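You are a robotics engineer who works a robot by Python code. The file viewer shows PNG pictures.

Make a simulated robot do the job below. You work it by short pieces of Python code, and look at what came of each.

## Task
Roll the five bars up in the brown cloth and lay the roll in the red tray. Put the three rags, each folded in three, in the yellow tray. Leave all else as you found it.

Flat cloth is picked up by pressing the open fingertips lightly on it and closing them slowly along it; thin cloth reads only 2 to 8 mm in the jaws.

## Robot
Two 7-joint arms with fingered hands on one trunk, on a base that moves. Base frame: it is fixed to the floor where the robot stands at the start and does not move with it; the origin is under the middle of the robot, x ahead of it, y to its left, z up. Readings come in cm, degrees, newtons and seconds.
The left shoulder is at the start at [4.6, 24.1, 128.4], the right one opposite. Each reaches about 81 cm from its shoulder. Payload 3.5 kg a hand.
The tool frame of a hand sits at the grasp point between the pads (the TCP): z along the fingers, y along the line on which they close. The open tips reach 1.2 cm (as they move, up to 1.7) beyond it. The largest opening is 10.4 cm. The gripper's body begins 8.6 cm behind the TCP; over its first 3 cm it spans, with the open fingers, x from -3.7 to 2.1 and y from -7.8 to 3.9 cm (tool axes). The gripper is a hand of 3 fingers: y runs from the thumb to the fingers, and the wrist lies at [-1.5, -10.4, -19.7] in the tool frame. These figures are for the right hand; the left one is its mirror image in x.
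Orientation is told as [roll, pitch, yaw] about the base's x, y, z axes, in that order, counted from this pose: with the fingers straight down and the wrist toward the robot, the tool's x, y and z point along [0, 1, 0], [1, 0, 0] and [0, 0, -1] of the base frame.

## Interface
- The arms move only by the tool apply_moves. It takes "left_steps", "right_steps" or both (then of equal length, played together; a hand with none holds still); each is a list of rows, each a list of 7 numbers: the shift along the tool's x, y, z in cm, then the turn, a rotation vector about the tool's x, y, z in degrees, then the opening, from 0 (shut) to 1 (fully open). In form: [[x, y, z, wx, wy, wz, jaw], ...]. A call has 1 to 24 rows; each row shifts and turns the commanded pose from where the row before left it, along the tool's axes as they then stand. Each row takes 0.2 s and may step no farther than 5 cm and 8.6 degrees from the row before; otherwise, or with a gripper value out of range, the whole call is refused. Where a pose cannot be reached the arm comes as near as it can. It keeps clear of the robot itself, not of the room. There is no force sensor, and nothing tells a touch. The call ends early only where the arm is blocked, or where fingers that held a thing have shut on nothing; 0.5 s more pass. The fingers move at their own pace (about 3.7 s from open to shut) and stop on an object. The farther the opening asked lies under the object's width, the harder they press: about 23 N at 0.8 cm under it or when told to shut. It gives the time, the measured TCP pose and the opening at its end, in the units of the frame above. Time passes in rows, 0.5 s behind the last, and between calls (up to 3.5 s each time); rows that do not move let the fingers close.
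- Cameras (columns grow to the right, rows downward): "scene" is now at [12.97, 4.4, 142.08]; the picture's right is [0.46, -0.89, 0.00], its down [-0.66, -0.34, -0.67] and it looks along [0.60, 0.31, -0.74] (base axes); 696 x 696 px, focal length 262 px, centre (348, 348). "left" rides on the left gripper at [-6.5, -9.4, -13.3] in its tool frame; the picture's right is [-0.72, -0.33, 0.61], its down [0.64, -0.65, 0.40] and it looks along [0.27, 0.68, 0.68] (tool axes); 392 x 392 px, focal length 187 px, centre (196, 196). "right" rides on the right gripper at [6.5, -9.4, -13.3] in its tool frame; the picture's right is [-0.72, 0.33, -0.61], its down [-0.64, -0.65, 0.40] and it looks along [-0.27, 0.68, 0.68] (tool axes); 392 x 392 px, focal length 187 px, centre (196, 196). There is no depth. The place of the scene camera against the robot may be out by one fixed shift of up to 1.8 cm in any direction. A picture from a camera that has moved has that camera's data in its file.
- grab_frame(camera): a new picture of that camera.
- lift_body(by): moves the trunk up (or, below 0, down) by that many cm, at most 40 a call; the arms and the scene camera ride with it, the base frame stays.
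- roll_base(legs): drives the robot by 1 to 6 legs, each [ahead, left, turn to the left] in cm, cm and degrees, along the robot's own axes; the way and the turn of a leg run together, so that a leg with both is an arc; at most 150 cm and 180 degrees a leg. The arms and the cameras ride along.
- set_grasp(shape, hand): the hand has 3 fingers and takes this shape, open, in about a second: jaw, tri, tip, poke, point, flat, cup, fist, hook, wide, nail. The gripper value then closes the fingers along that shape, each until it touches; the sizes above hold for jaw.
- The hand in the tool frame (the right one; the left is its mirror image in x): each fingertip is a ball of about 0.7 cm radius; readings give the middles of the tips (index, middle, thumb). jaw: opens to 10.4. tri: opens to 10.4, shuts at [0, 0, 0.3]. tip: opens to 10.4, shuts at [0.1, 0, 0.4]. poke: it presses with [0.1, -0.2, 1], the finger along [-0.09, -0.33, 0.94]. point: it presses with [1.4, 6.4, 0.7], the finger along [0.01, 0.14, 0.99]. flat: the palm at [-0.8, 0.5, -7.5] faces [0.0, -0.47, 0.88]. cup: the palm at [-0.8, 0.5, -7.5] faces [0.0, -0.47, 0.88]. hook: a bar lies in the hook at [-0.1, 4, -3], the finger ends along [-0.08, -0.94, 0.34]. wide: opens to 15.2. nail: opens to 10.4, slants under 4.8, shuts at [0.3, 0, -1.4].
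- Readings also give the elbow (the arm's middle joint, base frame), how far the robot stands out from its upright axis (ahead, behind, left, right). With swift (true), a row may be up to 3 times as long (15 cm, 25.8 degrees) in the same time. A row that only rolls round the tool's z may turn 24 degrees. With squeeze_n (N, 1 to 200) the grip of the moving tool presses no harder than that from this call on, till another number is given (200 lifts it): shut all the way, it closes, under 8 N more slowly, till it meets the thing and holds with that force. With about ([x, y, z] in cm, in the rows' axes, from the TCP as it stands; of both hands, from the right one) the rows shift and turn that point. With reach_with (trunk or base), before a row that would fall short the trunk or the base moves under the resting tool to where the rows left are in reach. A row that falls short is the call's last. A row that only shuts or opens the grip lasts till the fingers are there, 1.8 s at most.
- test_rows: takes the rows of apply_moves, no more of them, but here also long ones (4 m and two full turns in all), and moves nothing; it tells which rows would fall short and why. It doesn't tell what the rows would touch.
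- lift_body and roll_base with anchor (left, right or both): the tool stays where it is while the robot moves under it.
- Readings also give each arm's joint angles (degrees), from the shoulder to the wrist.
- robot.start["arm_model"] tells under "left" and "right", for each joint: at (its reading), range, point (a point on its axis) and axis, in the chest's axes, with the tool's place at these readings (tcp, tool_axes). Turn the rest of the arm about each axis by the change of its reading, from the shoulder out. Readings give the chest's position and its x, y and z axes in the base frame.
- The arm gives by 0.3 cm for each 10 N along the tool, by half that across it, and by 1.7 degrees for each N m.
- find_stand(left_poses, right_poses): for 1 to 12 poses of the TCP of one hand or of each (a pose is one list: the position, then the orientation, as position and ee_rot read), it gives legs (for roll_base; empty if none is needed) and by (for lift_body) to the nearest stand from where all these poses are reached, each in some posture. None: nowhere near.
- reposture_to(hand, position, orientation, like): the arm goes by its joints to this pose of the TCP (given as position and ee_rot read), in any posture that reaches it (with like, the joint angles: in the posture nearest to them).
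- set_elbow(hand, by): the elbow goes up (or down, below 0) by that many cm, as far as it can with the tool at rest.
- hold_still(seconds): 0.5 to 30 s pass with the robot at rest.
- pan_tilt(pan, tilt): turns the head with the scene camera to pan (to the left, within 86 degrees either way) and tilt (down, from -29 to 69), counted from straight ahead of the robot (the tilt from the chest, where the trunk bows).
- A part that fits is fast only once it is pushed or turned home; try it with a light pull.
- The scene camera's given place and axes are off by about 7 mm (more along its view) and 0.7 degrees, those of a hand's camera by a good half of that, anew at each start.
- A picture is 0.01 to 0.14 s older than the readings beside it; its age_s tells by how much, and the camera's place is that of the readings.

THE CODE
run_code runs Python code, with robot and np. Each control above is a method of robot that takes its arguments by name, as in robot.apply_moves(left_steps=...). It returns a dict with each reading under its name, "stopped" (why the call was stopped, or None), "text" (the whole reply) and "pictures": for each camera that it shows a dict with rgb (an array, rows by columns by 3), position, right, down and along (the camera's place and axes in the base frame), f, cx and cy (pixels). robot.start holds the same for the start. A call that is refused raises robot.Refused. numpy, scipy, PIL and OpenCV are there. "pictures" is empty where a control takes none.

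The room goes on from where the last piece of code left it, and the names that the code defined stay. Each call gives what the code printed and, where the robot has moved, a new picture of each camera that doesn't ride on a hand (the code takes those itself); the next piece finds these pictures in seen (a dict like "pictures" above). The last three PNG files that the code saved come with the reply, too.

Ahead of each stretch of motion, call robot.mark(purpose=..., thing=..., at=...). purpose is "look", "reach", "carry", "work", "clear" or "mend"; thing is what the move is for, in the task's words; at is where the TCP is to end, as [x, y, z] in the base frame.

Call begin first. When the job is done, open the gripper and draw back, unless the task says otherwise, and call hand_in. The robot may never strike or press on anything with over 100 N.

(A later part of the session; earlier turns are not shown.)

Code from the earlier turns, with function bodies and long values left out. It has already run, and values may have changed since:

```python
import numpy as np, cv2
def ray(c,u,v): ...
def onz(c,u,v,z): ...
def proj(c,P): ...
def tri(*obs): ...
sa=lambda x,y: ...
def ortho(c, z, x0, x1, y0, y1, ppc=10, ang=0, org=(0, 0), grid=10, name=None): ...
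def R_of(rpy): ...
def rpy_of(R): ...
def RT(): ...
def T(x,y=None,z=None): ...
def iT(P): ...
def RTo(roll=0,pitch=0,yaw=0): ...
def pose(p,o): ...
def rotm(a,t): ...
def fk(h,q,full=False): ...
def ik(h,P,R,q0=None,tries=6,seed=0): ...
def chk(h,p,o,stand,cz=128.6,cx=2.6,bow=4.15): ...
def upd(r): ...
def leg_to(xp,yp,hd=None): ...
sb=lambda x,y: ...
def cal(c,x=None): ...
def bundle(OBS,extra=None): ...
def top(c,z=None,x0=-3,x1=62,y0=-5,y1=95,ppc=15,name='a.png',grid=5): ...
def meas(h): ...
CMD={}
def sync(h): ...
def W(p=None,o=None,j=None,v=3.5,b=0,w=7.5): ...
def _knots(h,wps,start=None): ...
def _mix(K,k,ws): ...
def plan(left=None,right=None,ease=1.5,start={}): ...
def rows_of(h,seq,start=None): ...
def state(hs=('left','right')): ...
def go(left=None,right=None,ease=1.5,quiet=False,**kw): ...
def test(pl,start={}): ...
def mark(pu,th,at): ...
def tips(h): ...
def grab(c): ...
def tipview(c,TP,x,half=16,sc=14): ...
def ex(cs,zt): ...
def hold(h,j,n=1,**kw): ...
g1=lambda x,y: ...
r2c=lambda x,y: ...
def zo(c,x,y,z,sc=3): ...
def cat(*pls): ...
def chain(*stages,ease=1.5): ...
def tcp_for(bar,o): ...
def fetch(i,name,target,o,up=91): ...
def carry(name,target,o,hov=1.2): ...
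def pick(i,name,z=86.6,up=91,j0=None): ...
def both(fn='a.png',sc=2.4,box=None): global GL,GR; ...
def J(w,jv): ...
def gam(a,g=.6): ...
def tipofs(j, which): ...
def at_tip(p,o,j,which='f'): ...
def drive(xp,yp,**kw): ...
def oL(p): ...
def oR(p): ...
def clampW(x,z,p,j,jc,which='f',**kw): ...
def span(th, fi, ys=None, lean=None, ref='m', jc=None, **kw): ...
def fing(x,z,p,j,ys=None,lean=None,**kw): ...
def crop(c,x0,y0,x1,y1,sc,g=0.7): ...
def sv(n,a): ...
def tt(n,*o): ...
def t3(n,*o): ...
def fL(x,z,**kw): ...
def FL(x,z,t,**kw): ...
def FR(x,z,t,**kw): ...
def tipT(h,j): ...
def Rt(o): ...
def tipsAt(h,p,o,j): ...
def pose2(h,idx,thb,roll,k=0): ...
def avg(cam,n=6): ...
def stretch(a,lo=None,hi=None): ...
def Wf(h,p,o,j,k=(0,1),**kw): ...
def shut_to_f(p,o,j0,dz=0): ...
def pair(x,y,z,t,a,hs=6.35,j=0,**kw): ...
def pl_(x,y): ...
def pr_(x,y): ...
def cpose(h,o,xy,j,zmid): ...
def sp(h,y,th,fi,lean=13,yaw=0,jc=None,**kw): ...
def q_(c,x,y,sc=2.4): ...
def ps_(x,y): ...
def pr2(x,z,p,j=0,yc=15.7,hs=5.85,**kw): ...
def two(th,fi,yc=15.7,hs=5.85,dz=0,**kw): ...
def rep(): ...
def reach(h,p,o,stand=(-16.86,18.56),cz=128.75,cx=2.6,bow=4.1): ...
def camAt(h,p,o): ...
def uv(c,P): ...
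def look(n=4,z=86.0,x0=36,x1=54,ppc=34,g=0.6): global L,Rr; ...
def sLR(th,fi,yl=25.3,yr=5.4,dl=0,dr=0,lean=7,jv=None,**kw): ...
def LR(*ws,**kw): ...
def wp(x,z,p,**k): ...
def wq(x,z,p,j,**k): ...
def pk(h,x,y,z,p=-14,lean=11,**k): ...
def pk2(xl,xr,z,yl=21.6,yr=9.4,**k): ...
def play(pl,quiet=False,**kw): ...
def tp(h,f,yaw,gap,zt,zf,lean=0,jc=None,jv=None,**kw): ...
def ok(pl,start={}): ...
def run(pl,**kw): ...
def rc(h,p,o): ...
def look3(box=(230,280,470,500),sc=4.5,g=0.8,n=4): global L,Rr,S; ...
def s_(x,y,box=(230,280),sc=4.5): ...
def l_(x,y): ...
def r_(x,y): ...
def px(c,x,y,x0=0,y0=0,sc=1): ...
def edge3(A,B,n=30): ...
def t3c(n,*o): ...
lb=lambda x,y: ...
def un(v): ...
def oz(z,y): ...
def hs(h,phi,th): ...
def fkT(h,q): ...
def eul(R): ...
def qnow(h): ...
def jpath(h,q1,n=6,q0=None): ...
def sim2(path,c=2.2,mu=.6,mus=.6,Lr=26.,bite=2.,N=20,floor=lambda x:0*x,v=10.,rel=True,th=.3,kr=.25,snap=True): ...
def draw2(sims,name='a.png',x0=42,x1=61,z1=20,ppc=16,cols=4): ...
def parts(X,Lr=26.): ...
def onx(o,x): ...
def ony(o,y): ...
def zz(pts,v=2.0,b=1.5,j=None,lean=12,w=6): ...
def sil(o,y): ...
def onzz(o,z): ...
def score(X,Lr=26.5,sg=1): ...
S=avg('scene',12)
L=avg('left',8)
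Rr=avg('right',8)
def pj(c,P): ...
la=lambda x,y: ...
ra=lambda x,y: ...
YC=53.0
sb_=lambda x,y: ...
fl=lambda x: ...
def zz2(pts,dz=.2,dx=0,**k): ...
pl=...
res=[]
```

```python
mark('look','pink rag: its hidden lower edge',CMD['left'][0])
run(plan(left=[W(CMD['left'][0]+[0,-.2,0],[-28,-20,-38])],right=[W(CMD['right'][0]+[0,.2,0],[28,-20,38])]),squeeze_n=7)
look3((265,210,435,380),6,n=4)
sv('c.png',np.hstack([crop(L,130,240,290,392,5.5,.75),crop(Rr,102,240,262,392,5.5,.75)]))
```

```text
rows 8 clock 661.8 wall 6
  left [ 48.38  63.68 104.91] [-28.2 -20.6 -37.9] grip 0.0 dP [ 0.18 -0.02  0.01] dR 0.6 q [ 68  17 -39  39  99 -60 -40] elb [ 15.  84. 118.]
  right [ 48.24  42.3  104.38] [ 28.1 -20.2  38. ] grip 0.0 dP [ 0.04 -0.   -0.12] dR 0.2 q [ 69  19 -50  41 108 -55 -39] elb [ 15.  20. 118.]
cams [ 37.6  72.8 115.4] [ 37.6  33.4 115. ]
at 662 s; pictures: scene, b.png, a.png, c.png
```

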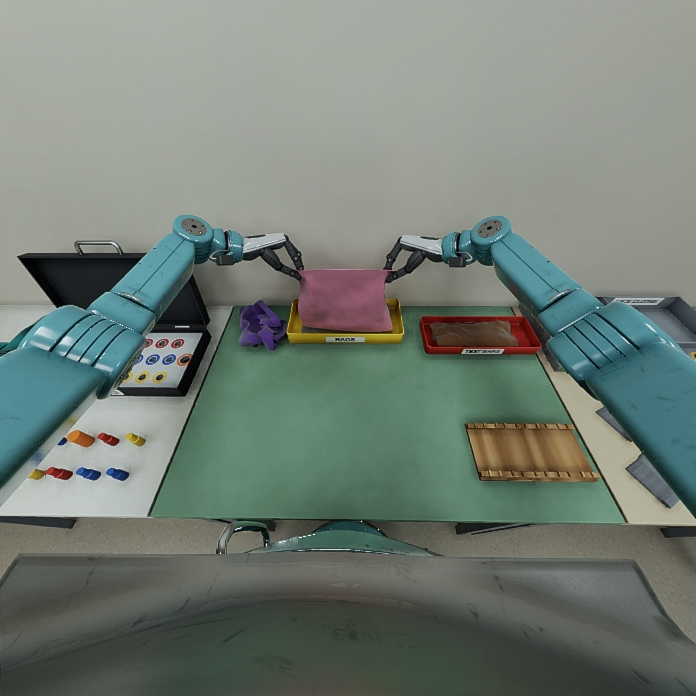

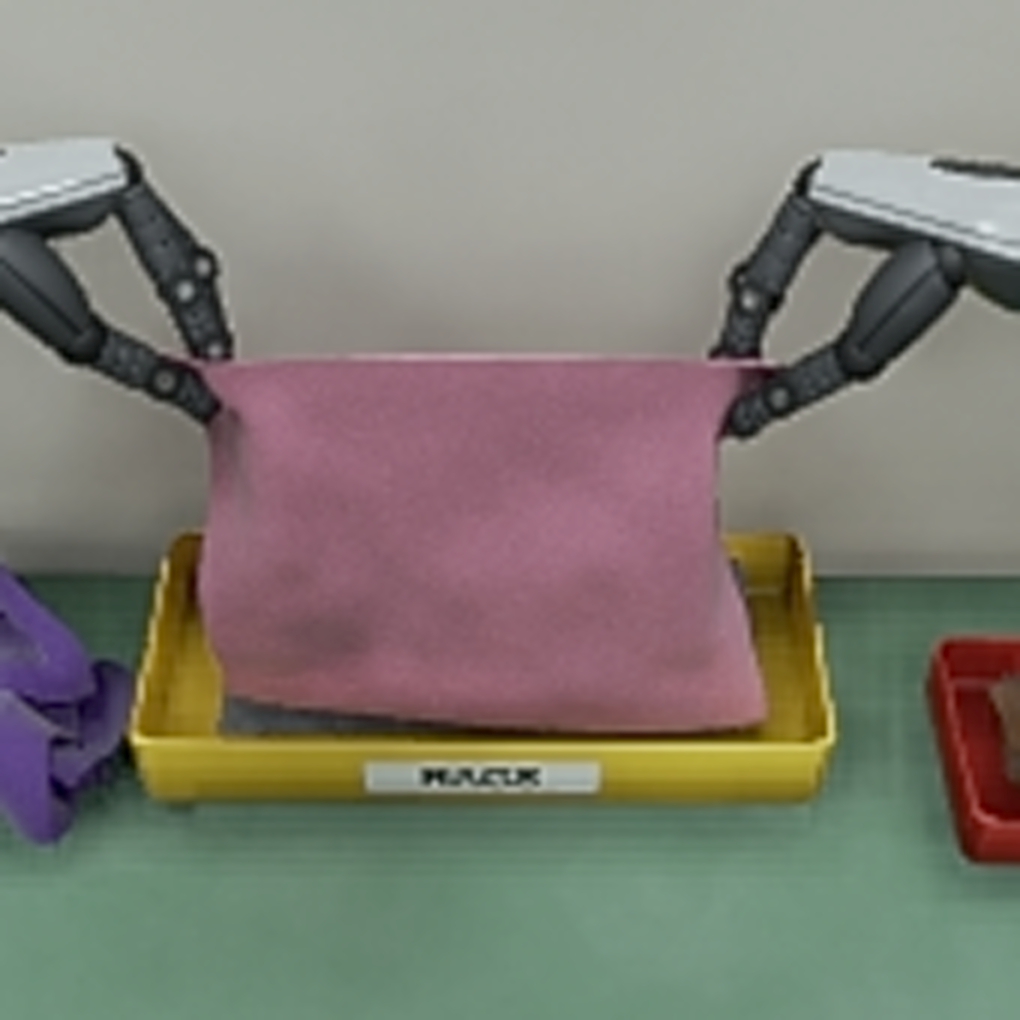

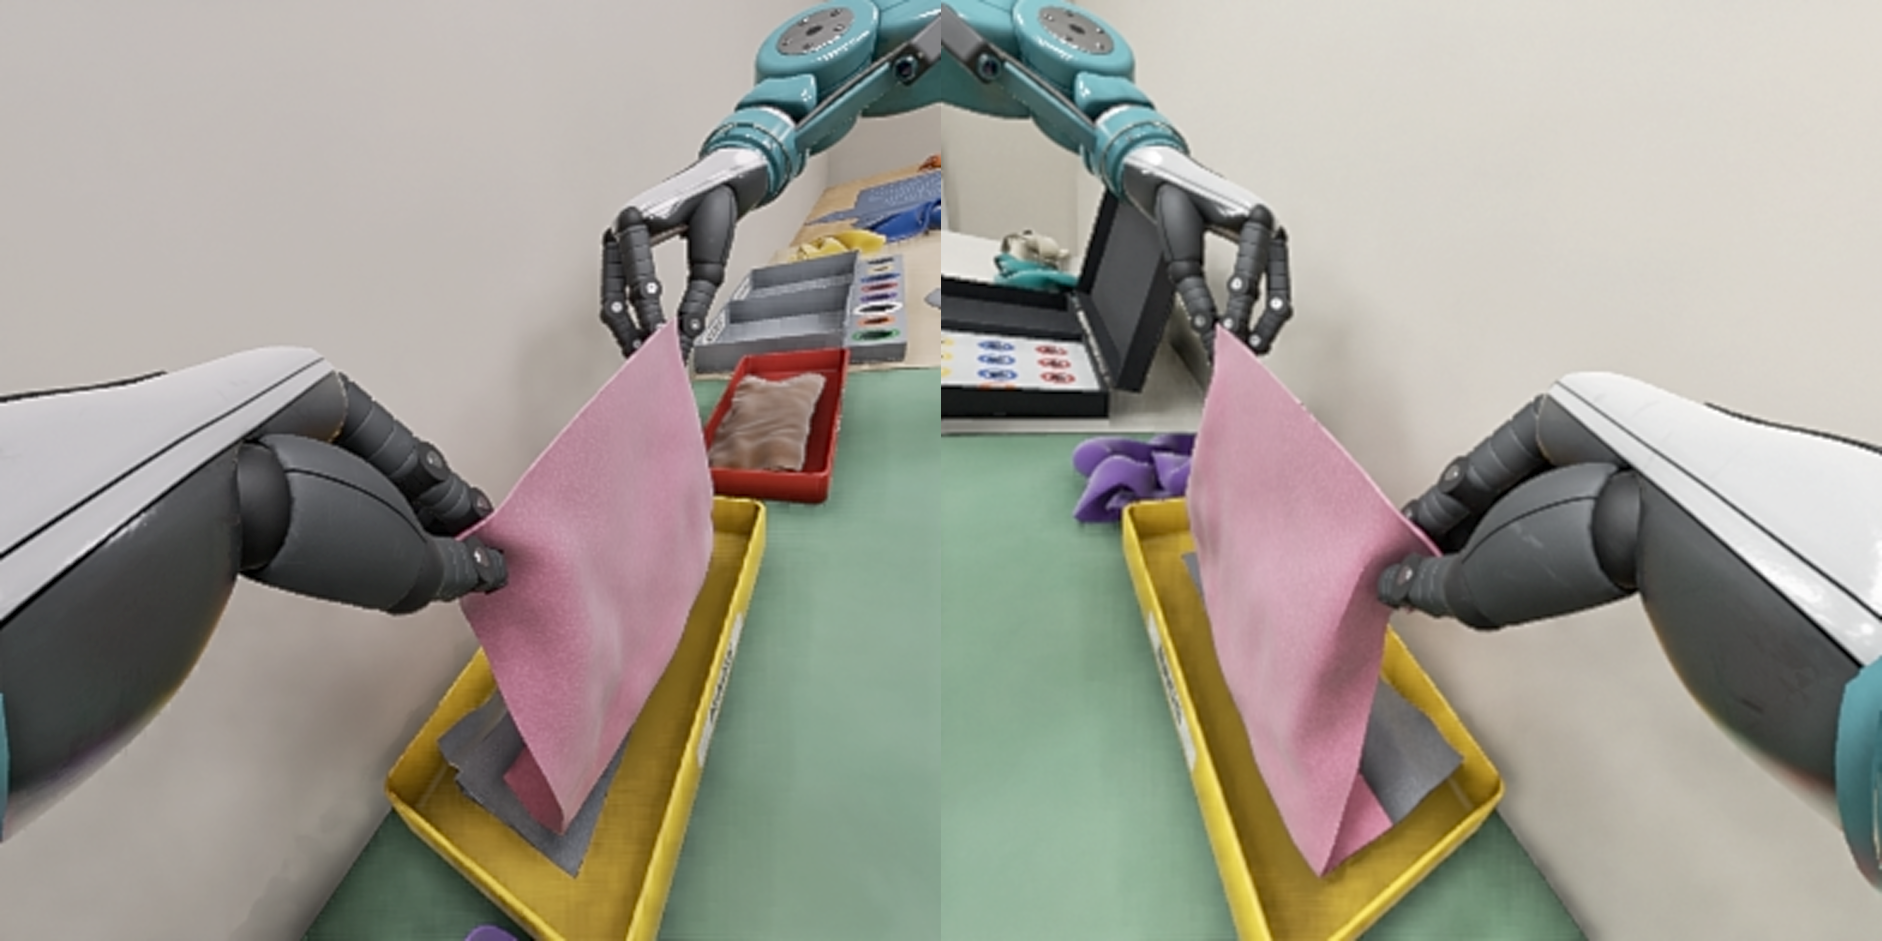

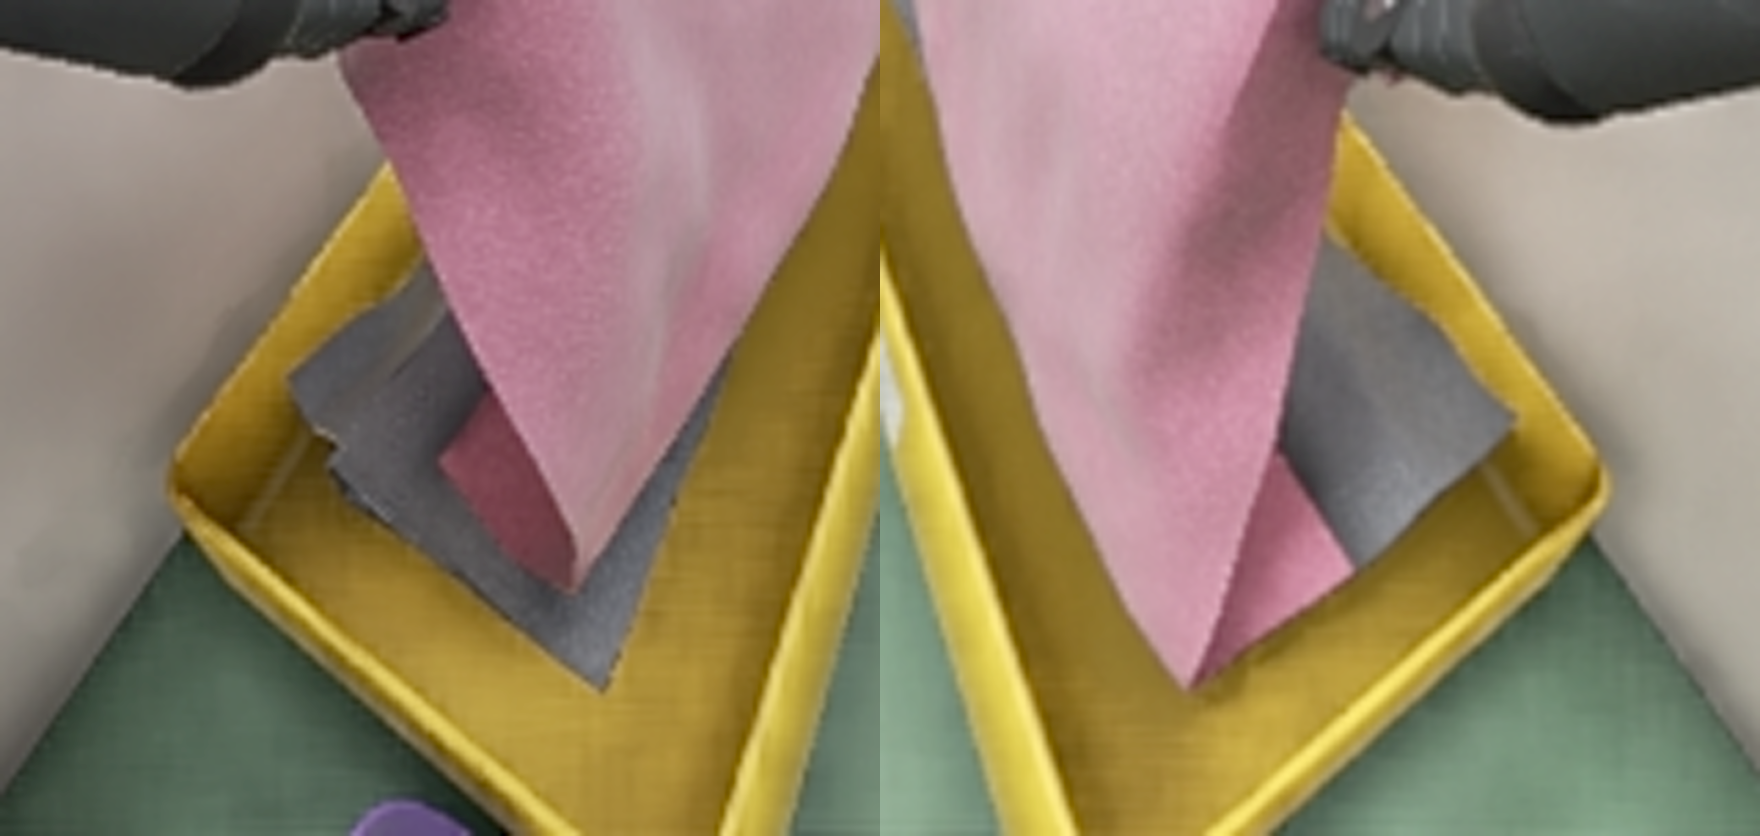

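```python
la=lambda x,y:px(L,x,y,130,240,5.5); ra=lambda x,y:px(Rr,x-880,y,102,240,5.5);sb_=lambda x,y:px(S,x,y,265,210,6)
for nm,u in[('L corner',la(440,463)),('L edge pt',la(495,390)),('L bend',la(575,595)),('R corner',ra(1355,570)),('R edge pt',ra(1282,450)),('R bend',ra(1190,690)),('grey TL',la(288,380)),('grey far fold L',la(330,465)),('grey BL',la(605,692)),('grey TR',ra(1518,422))]:
    print(nm,[onzz(u,z).round(1).tolist() for z in(84.5,85.7,87,88)])
t3c('Lbend',la(575,595),sb_(228,692));t3c('Rbend',ra(1190,690),sb_(766,720))
```

```text
L corner [[54.1, 63.9, 84.5], [53.5, 64.2, 85.7], [52.8, 64.5, 87.0], [52.3, 64.8, 88.0]]
L edge pt [[53.7, 61.4, 84.5], [53.1, 61.8, 85.7], [52.4, 62.3, 87.0], [51.9, 62.6, 88.0]]
L bend [[49.3, 64.7, 84.5], [48.9, 65.0, 85.7], [48.4, 65.3, 87.0], [48.0, 65.6, 88.0]]
R corner [[52.9, 39.7, 84.5], [52.3, 39.4, 85.7], [51.6, 39.2, 87.0], [51.1, 39.0, 88.0]]
R edge pt [[52.7, 43.1, 84.5], [52.1, 42.8, 85.7], [51.5, 42.4, 87.0], [51.0, 42.1, 88.0]]
R bend [[48.0, 39.7, 84.5], [47.6, 39.5, 85.7], [47.1, 39.2, 87.0], [46.8, 39.0, 88.0]]
grey TL [[59.9, 64.2, 84.5], [59.1, 64.6, 85.7], [58.1, 64.9, 87.0], [57.4, 65.2, 88.0]]
grey far fold L [[57.0, 65.5, 84.5], [56.3, 65.8, 85.7], [55.5, 66.1, 87.0], [54.8, 66.3, 88.0]]
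grey BL [[47.9, 66.0, 84.5], [47.5, 66.3, 85.7], [47.1, 66.5, 87.0], [46.7, 66.7, 88.0]]
grey TR [[59.8, 40.2, 84.5], [58.9, 40.0, 85.7], [58.0, 39.7, 87.0], [57.3, 39.5, 88.0]]
Lbend [48.24 65.46 87.17] [0.12, 0.12]
Rbend [47.39 39.35 86.15] [0.07, 0.07]
at 662 s; pictures: none, as the robot has not moved
```

```python
pl=chain(dict(**zz2([(52,110.5,-19),(54.5,112.2,-23),(56.5,112,-25)],v=1.8,b=1.5,w=7.5),ease=2))
mark('mend','pink rag: set the edge farther back',(56.5,YC,112))
run(pl,squeeze_n=7)
look3((265,200,435,370),6,n=2);look3((265,200,435,370),6,n=3)
```

```text
rows 11 clock 664.5 wall 8
  left [ 56.64  64.1  112.18] [-12.3 -24.8   0.3] grip 0.0 dP [ 0.14  0.2  -0.02] dR 0.4 q [ 73  18 -55  64  29 -48  46] elb [ 15.  83. 120.]
  right [ 56.5   42.   111.59] [ 12.1 -24.9  -0.2] grip 0.0 dP [-0.   -0.1  -0.21] dR 0.2 q [ 80  20 -71  64  32 -44  58] elb [ 16.  20. 122.]
cams [ 42.   60.5 121.2] [ 41.9  45.7 120.7]
cams [ 42.   60.5 121.2] [ 42.   45.7 120.7]
at 666 s; pictures: scene, b.png, a.png
```

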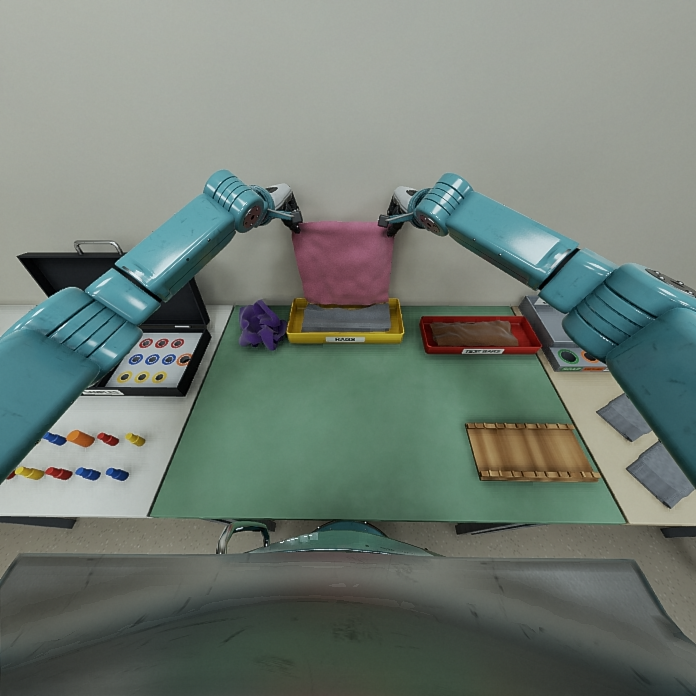

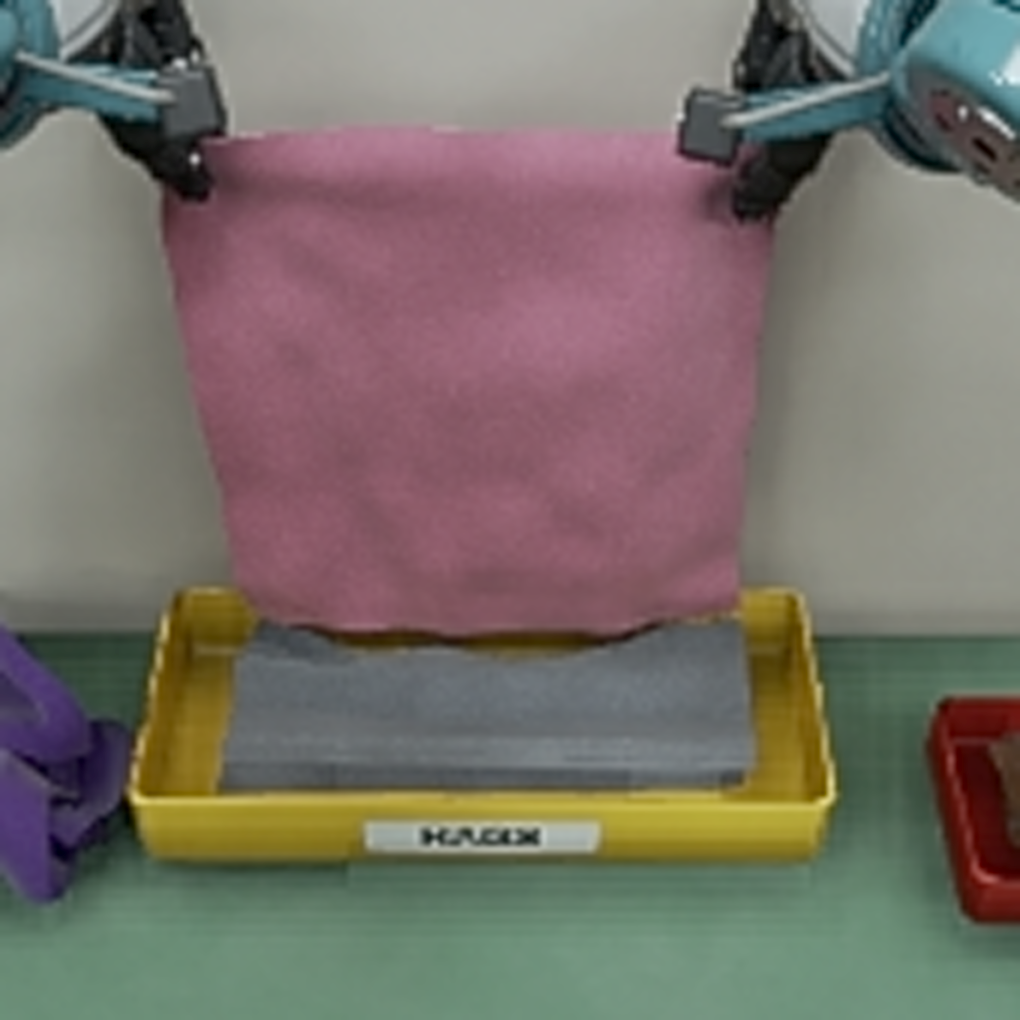

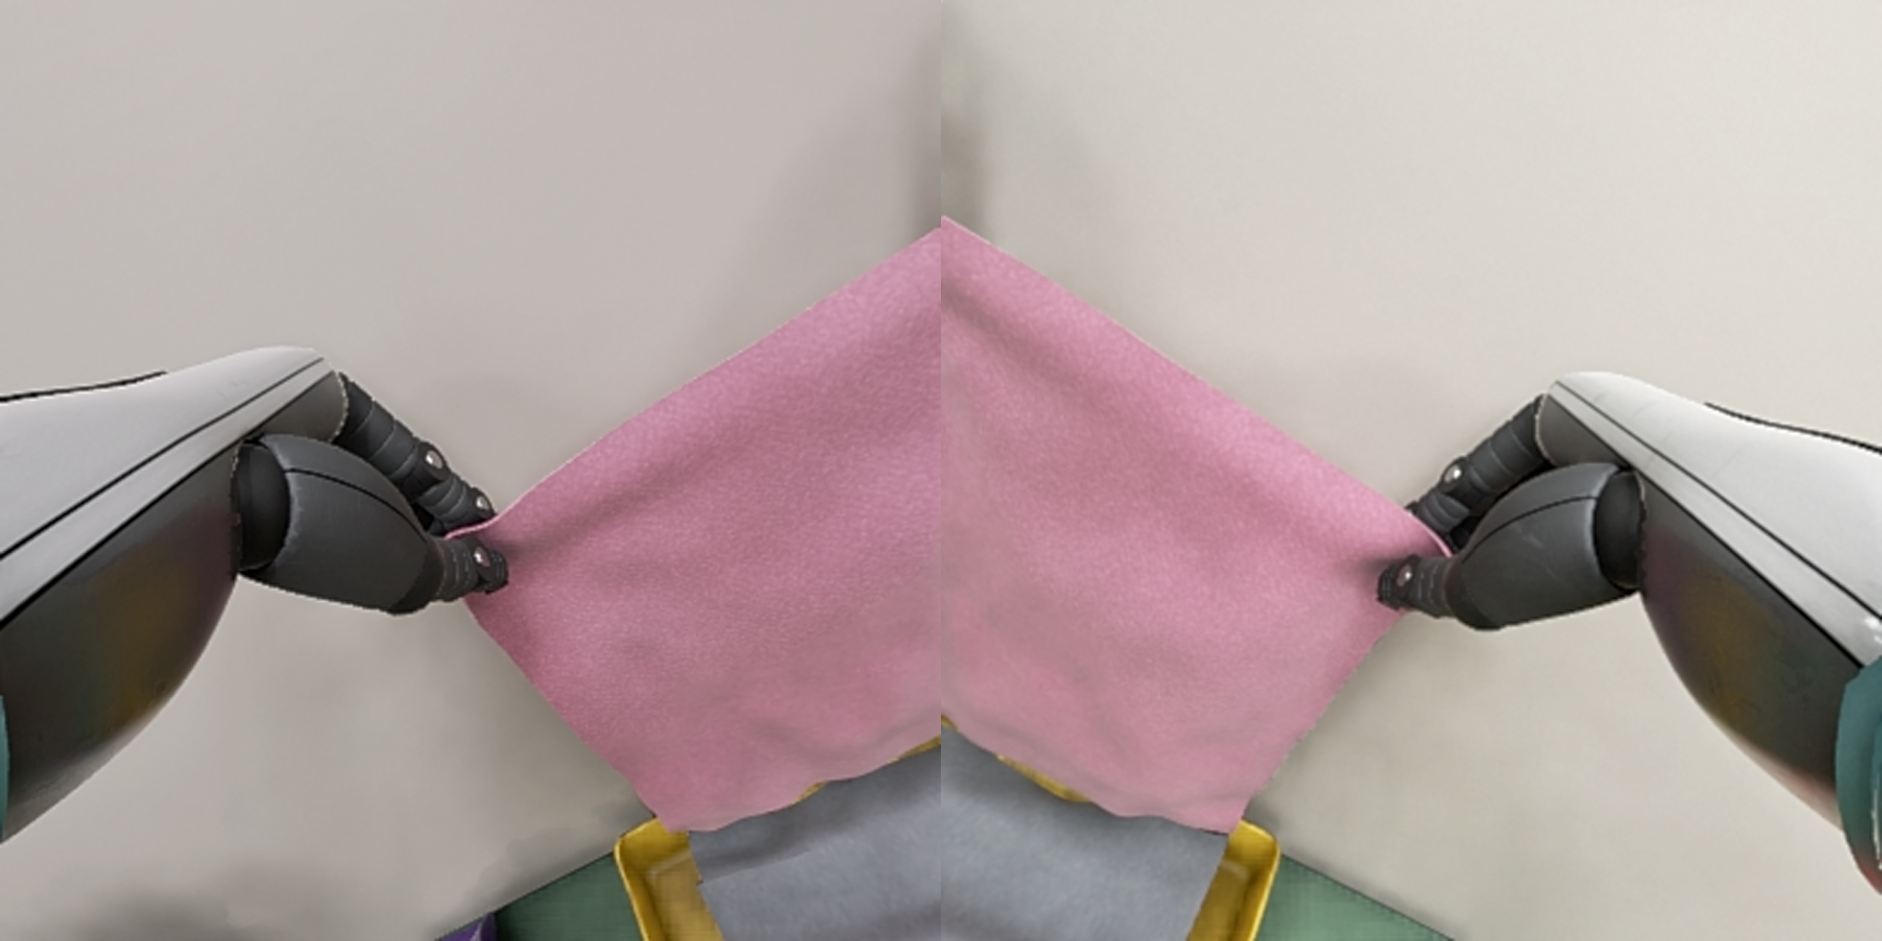

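```python
pl=plan(**zz2([(56.3,110.8,-23),(52.8,109.6,-19),(50.6,107.7,-16),(48.9,104.6,-15)],v=1.3,b=.8),ease=2)
mark('work','pink rag: lay first third',(48.9,YC,104.6))
run(pl,squeeze_n=7)
look3((265,210,435,380),6,n=3)
```

```text
rows 11 clock 668.3 wall 11
  left [ 49.01  64.07 104.68] [-12.2 -14.8   0. ] grip 0.0 dP [ 0.11  0.17 -0.12] dR 0.3 q [ 64  25 -57  81  29 -58  52] elb [ 13.  87. 116.]
  right [ 48.91  41.99 104.22] [ 12.1 -15.2  -0.1] grip 0.0 dP [ 0.01 -0.11 -0.18] dR 0.2 q [ 72  28 -73  81  32 -54  65] elb [ 14.  17. 119.]
cams [ 36.2  60.6 116.2] [ 36.1  45.7 115.6]
at 669 s; pictures: scene, b.png, a.png
```

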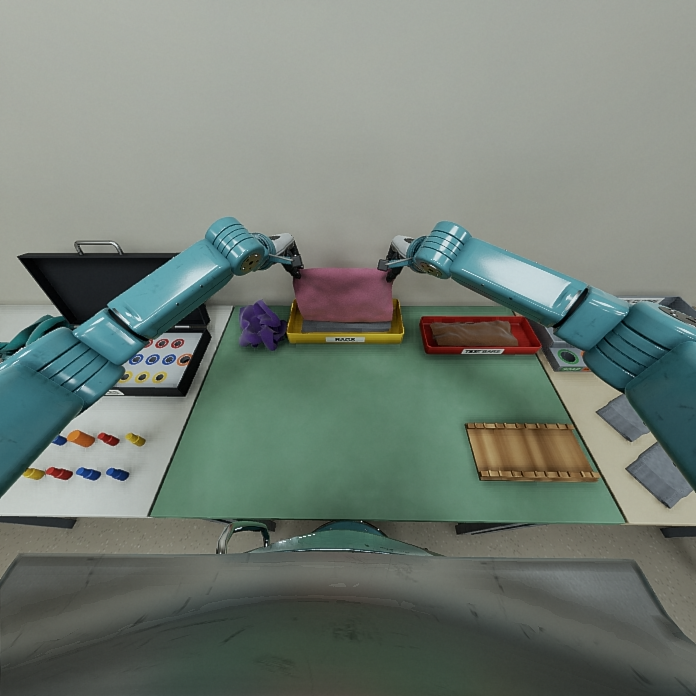

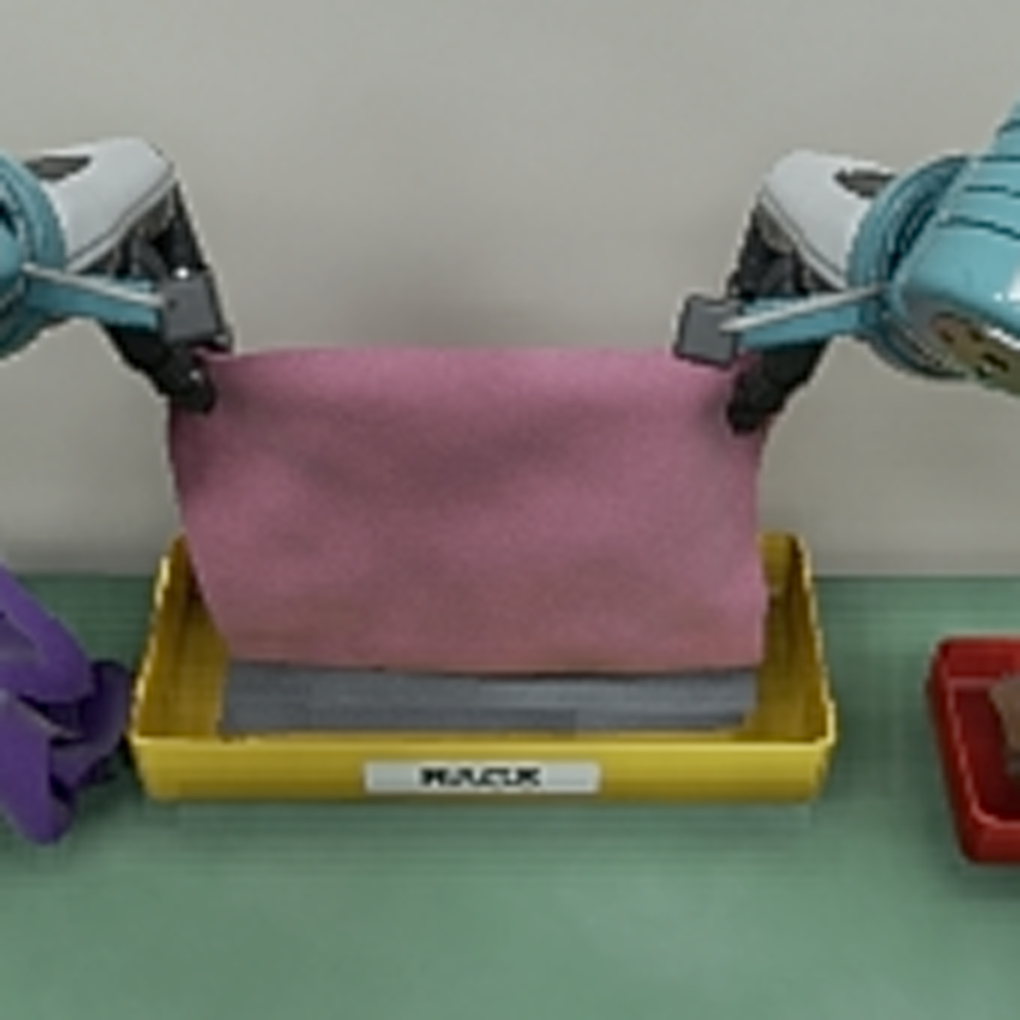

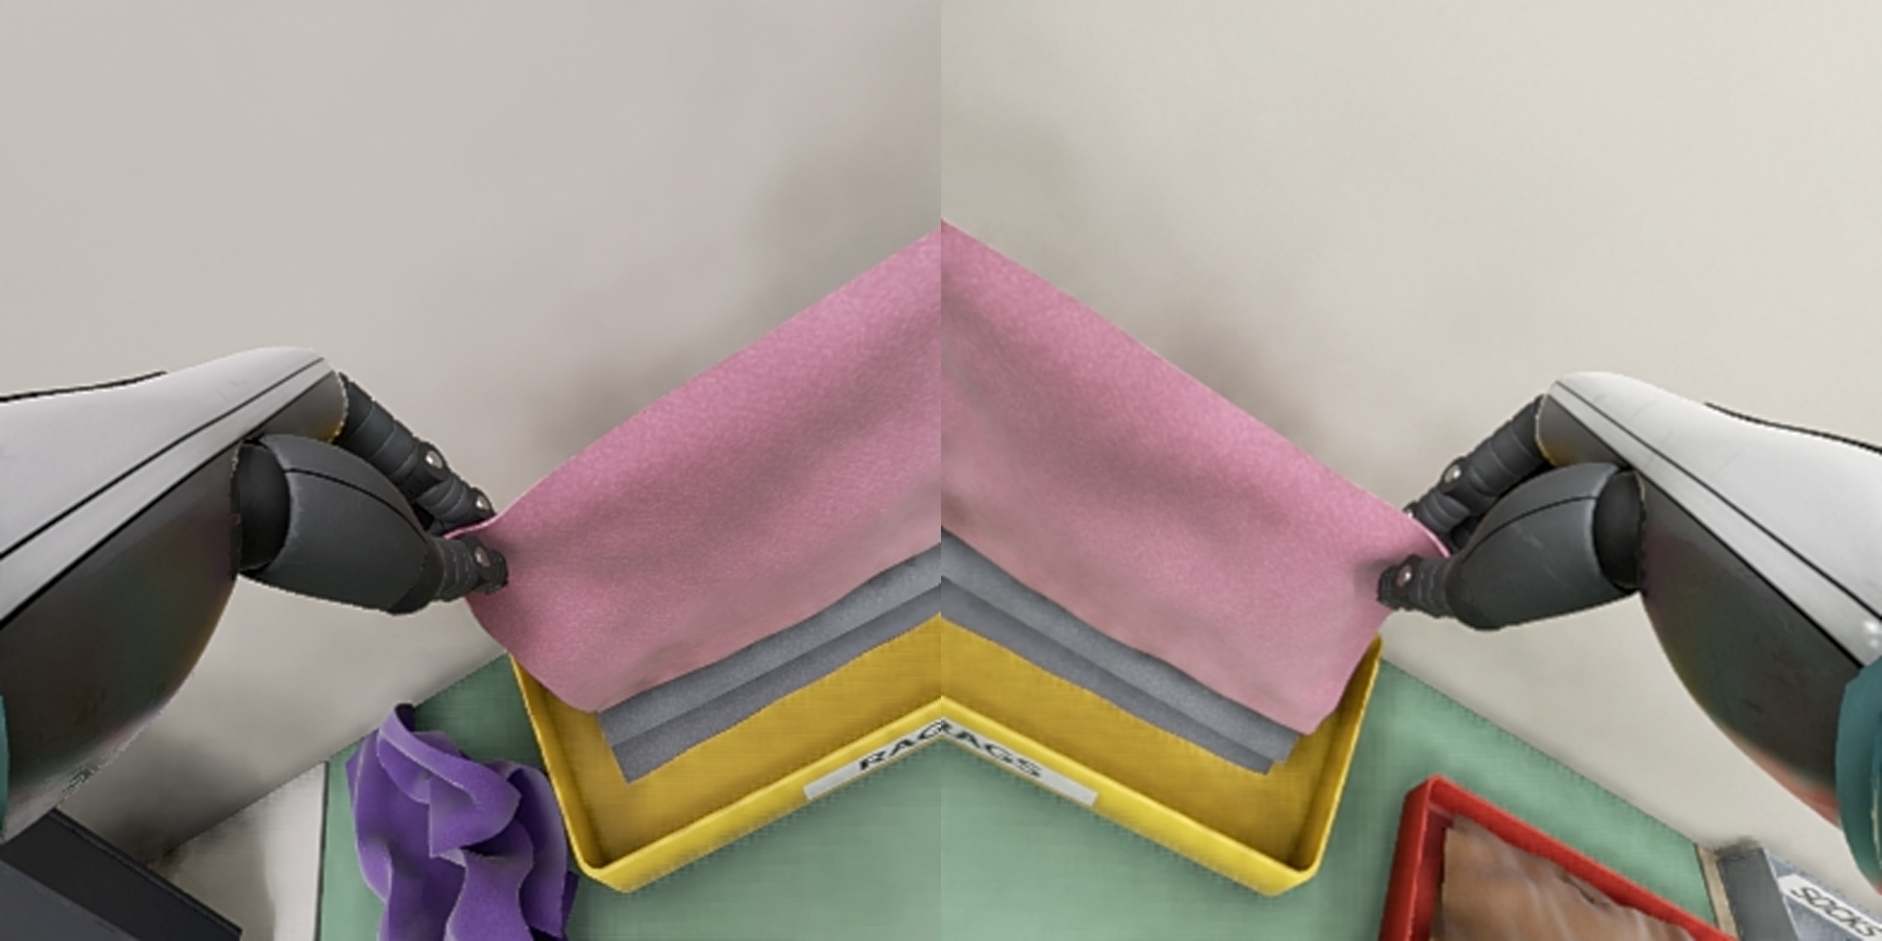

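```python
x0=56.9
P1=[(x0,27.,-15),(x0,26.0,-15),(x0-3.3,25.3,-15),(x0-5.5,23.5,-15),(48.9,19.8,-15)]
res=[]
for nm,rest in [('A',[(49.9,17.3,-18),(52.6,13.8,-25),(57,9.8,-33),(56.6,7.8,-33),(53.9,5.8,-25),(51,4,-20)]),
                ('B',[(49.6,17,-18),(52.1,13.3,-25),(56.5,9.6,-33),(56.2,7.6,-33),(53.5,5.6,-25),(50.8,4,-20)]),
                ('C',[(49.9,17.5,-18),(52.6,14.3,-25),(56.5,10.8,-33),(56.3,8.3,-33),(53.5,6,-25),(50.5,4,-20)])]:
  for c,mu,ms in((1.6,1.5,.8),(1.9,1.5,.8),(1.7,.7,.6),(2.1,1.5,1)):
    o=sim2(P1+rest,c=c,mu=mu,mus=ms,Lr=26.5,v=5,floor=fl);res.append(('%s c=%.1f mu=%.1f'%(nm,c,mu),o[4:]));print(nm,c,mu,parts(o[-1],26.5),score(o[-1],sg=-1))
draw2(res,cols=4,ppc=18,z1=12)
```

```text
A 1.6 1.5 ([8.0, 9.3, 9.3], [48.8, 55.9, 46.8, 55.5], np.float64(3.1)) 1.05
A 1.9 1.5 ([8.0, 9.3, 9.3], [49.1, 56.0, 47.0, 55.6], np.float64(3.3)) 1.12
A 1.7 0.7 ([8.0, 9.3, 9.3], [48.7, 55.8, 46.8, 55.5], np.float64(3.1)) 1.01
A 2.1 1.5 ([6.6, 9.3, 10.6], [49.7, 55.8, 47.3, 56.7], np.float64(3.7)) 1.57
B 1.6 1.5 ([8.0, 9.3, 9.3], [48.6, 55.2, 46.6, 55.5], np.float64(3.1)) 1.13
B 1.9 1.5 ([6.6, 10.6, 9.3], [49.0, 55.3, 46.6, 55.6], np.float64(3.4)) 1.28
B 1.7 0.7 ([8.0, 9.3, 9.3], [48.6, 55.1, 46.6, 55.5], np.float64(3.2)) 1.17
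B 2.1 1.5 ([6.6, 9.3, 10.6], [49.7, 55.7, 47.1, 56.7], np.float64(3.7)) 1.66
C 1.6 1.5 ([8.0, 9.3, 9.3], [48.8, 56.4, 47.3, 55.5], np.float64(3.1)) 0.91
C 1.9 1.5 ([8.0, 9.3, 9.3], [49.1, 56.4, 47.4, 55.6], np.float64(3.5)) 0.96
C 1.7 0.7 ([8.0, 9.3, 9.3], [48.7, 56.3, 47.3, 55.5], np.float64(3.3)) 0.87
C 2.1 1.5 ([6.6, 9.3, 10.6], [49.9, 55.7, 47.0, 56.7], np.float64(3.6)) 1.81
at 669 s; pictures: a.png
```

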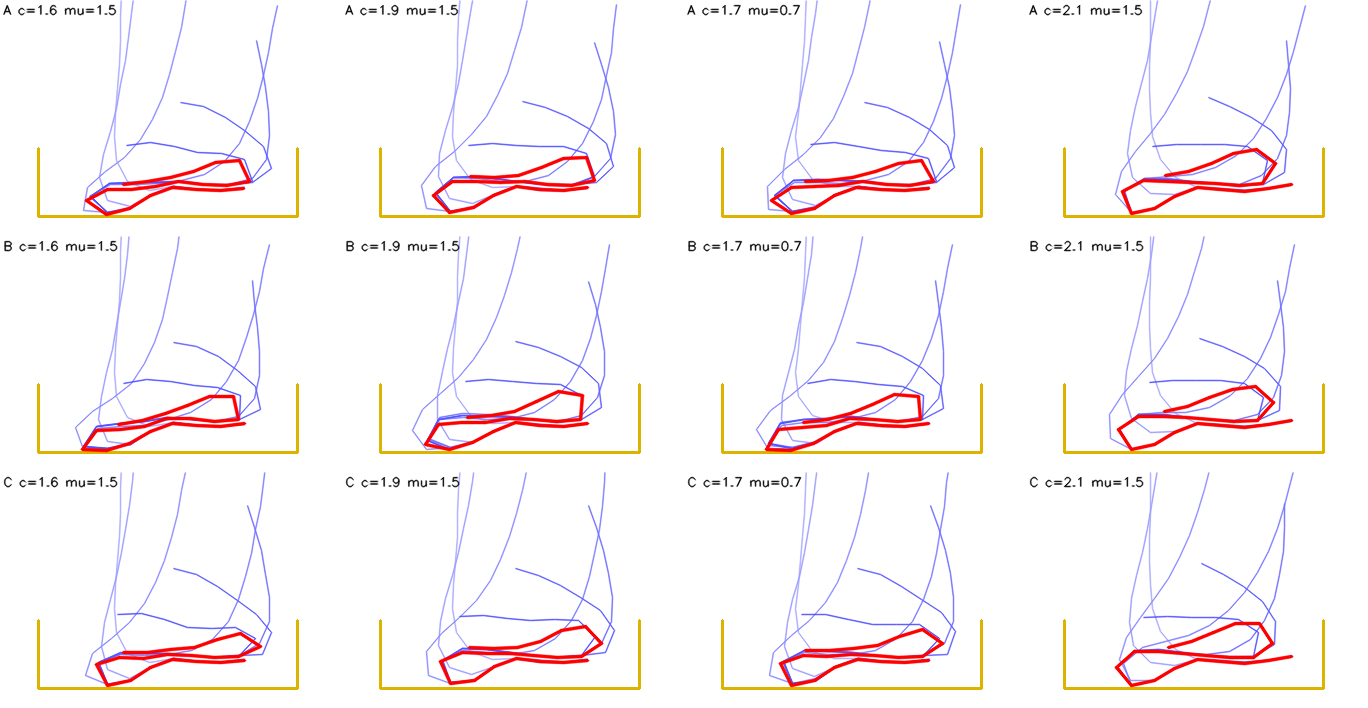

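```python
res=[]
for nm,rest in [('D',[(50.3,17.6,-18),(53,14.7,-25),(56.5,11.6,-33),(56,9,-33),(53,6.3,-25),(50,4,-20)]),
                ('E',[(50.5,17.8,-18),(53.5,15,-25),(56.3,12.2,-33),(55.7,9.5,-33),(52.5,6.5,-25),(49.6,4,-20)])]:
  for c,mu,ms,x0 in((1.6,1.5,.8,57.7),(1.9,1.5,.8,57.7),(1.7,.7,.6,57.7),(2.1,1.5,1,56.9)):
    P1=[(x0,27.,-15),(x0,26.0,-15),(x0-3.3,25.3,-15),(x0-5.5,23.5,-15),(48.9,19.8,-15)]
    o=sim2(P1+rest,c=c,mu=mu,mus=ms,Lr=26.5,v=5,floor=fl);res.append(('%s c=%.1f mu=%.1f'%(nm,c,mu),o[4:]));print(nm,c,mu,parts(o[-1],26.5),score(o[-1],sg=-1),'near fold at reversal',o[7][:,0].min().round(1))
draw2(res,cols=4,ppc=18,z1=12)
```

```text
D 1.6 1.5 ([9.3, 7.9, 9.3], [47.2, 55.6, 48.7, 57.7], np.float64(3.0)) 0.84 near fold at reversal 48.7
D 1.9 1.5 ([6.6, 9.3, 10.6], [49.4, 55.4, 47.3, 57.6], np.float64(3.3)) 1.97 near fold at reversal 48.1
D 1.7 0.7 ([8.0, 8.0, 10.6], [48.4, 56.0, 48.4, 57.6], np.float64(3.2)) 0.89 near fold at reversal 48.5
D 2.1 1.5 ([6.6, 9.3, 10.6], [49.8, 55.5, 46.9, 56.7], np.float64(3.7)) 1.89 near fold at reversal 47.7
E 1.6 1.5 ([9.3, 7.9, 9.3], [47.0, 55.3, 48.7, 57.7], np.float64(2.9)) 1.08 near fold at reversal 48.7
E 1.9 1.5 ([10.6, 15.9], [51.4, 42.1, 57.6], np.float64(2.0)) 5.36 near fold at reversal 48.2
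E 1.7 0.7 ([6.6, 8.0, 11.9], [49.2, 55.1, 47.2, 57.6], np.float64(2.9)) 2.11 near fold at reversal 48.5
E 2.1 1.5 ([14.6, 11.9], [60.2, 45.9, 56.7], np.float64(2.7)) 4.78 near fold at reversal 47.8
at 669 s; pictures: a.png
```

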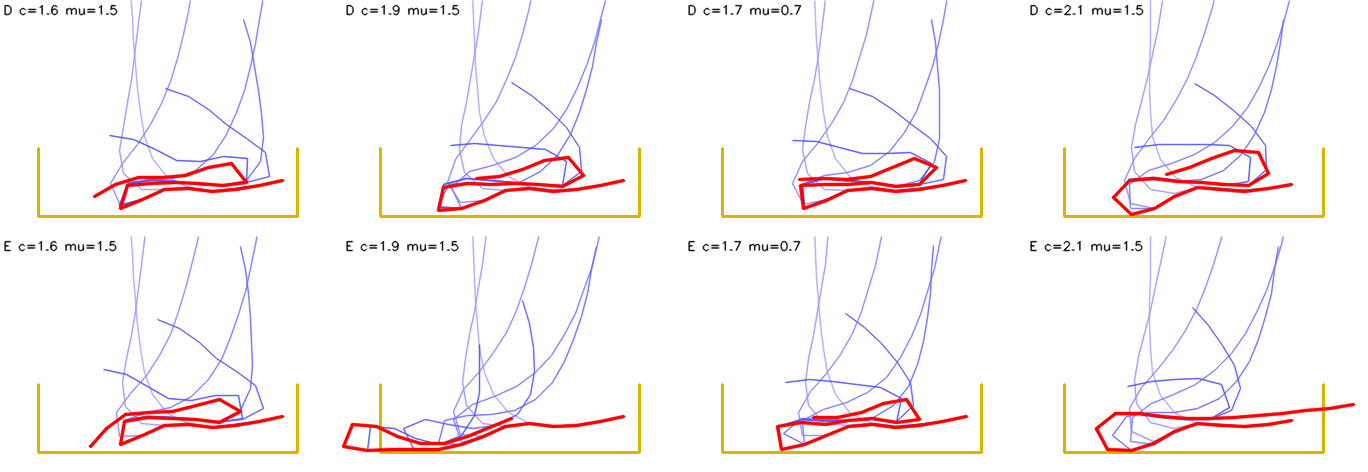

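```python
pl=plan(**zz2([(50.2,102.2,-18),(53,99.0,-25),(56.9,95.3,-33)],v=1.3,b=1),ease=2)
mark('work','pink rag: lay second third',(56.9,YC,95.3))
run(pl,squeeze_n=7)
look3((275,240,415,360),7,n=3)
```

```text
rows 12 clock 671.5 wall 15
  left [57.01 63.96 95.41] [-12.2 -32.9   0.3] grip 0.0 dP [ 0.11  0.06 -0.09] dR 0.3 q [ 56   9 -50  44  -7 -18  63] elb [ 12.  79. 112.]
  right [56.86 41.99 94.86] [ 12.  -32.6  -0. ] grip 0.0 dP [-0.04 -0.11 -0.24] dR 0.4 q [ 60  10 -63  43 -13 -19  81] elb [ 13.  25. 113.]
cams [ 41.3  60.4 102.3] [ 41.3  45.7 101.9]
at 672 s; pictures: scene, b.png, a.png
```

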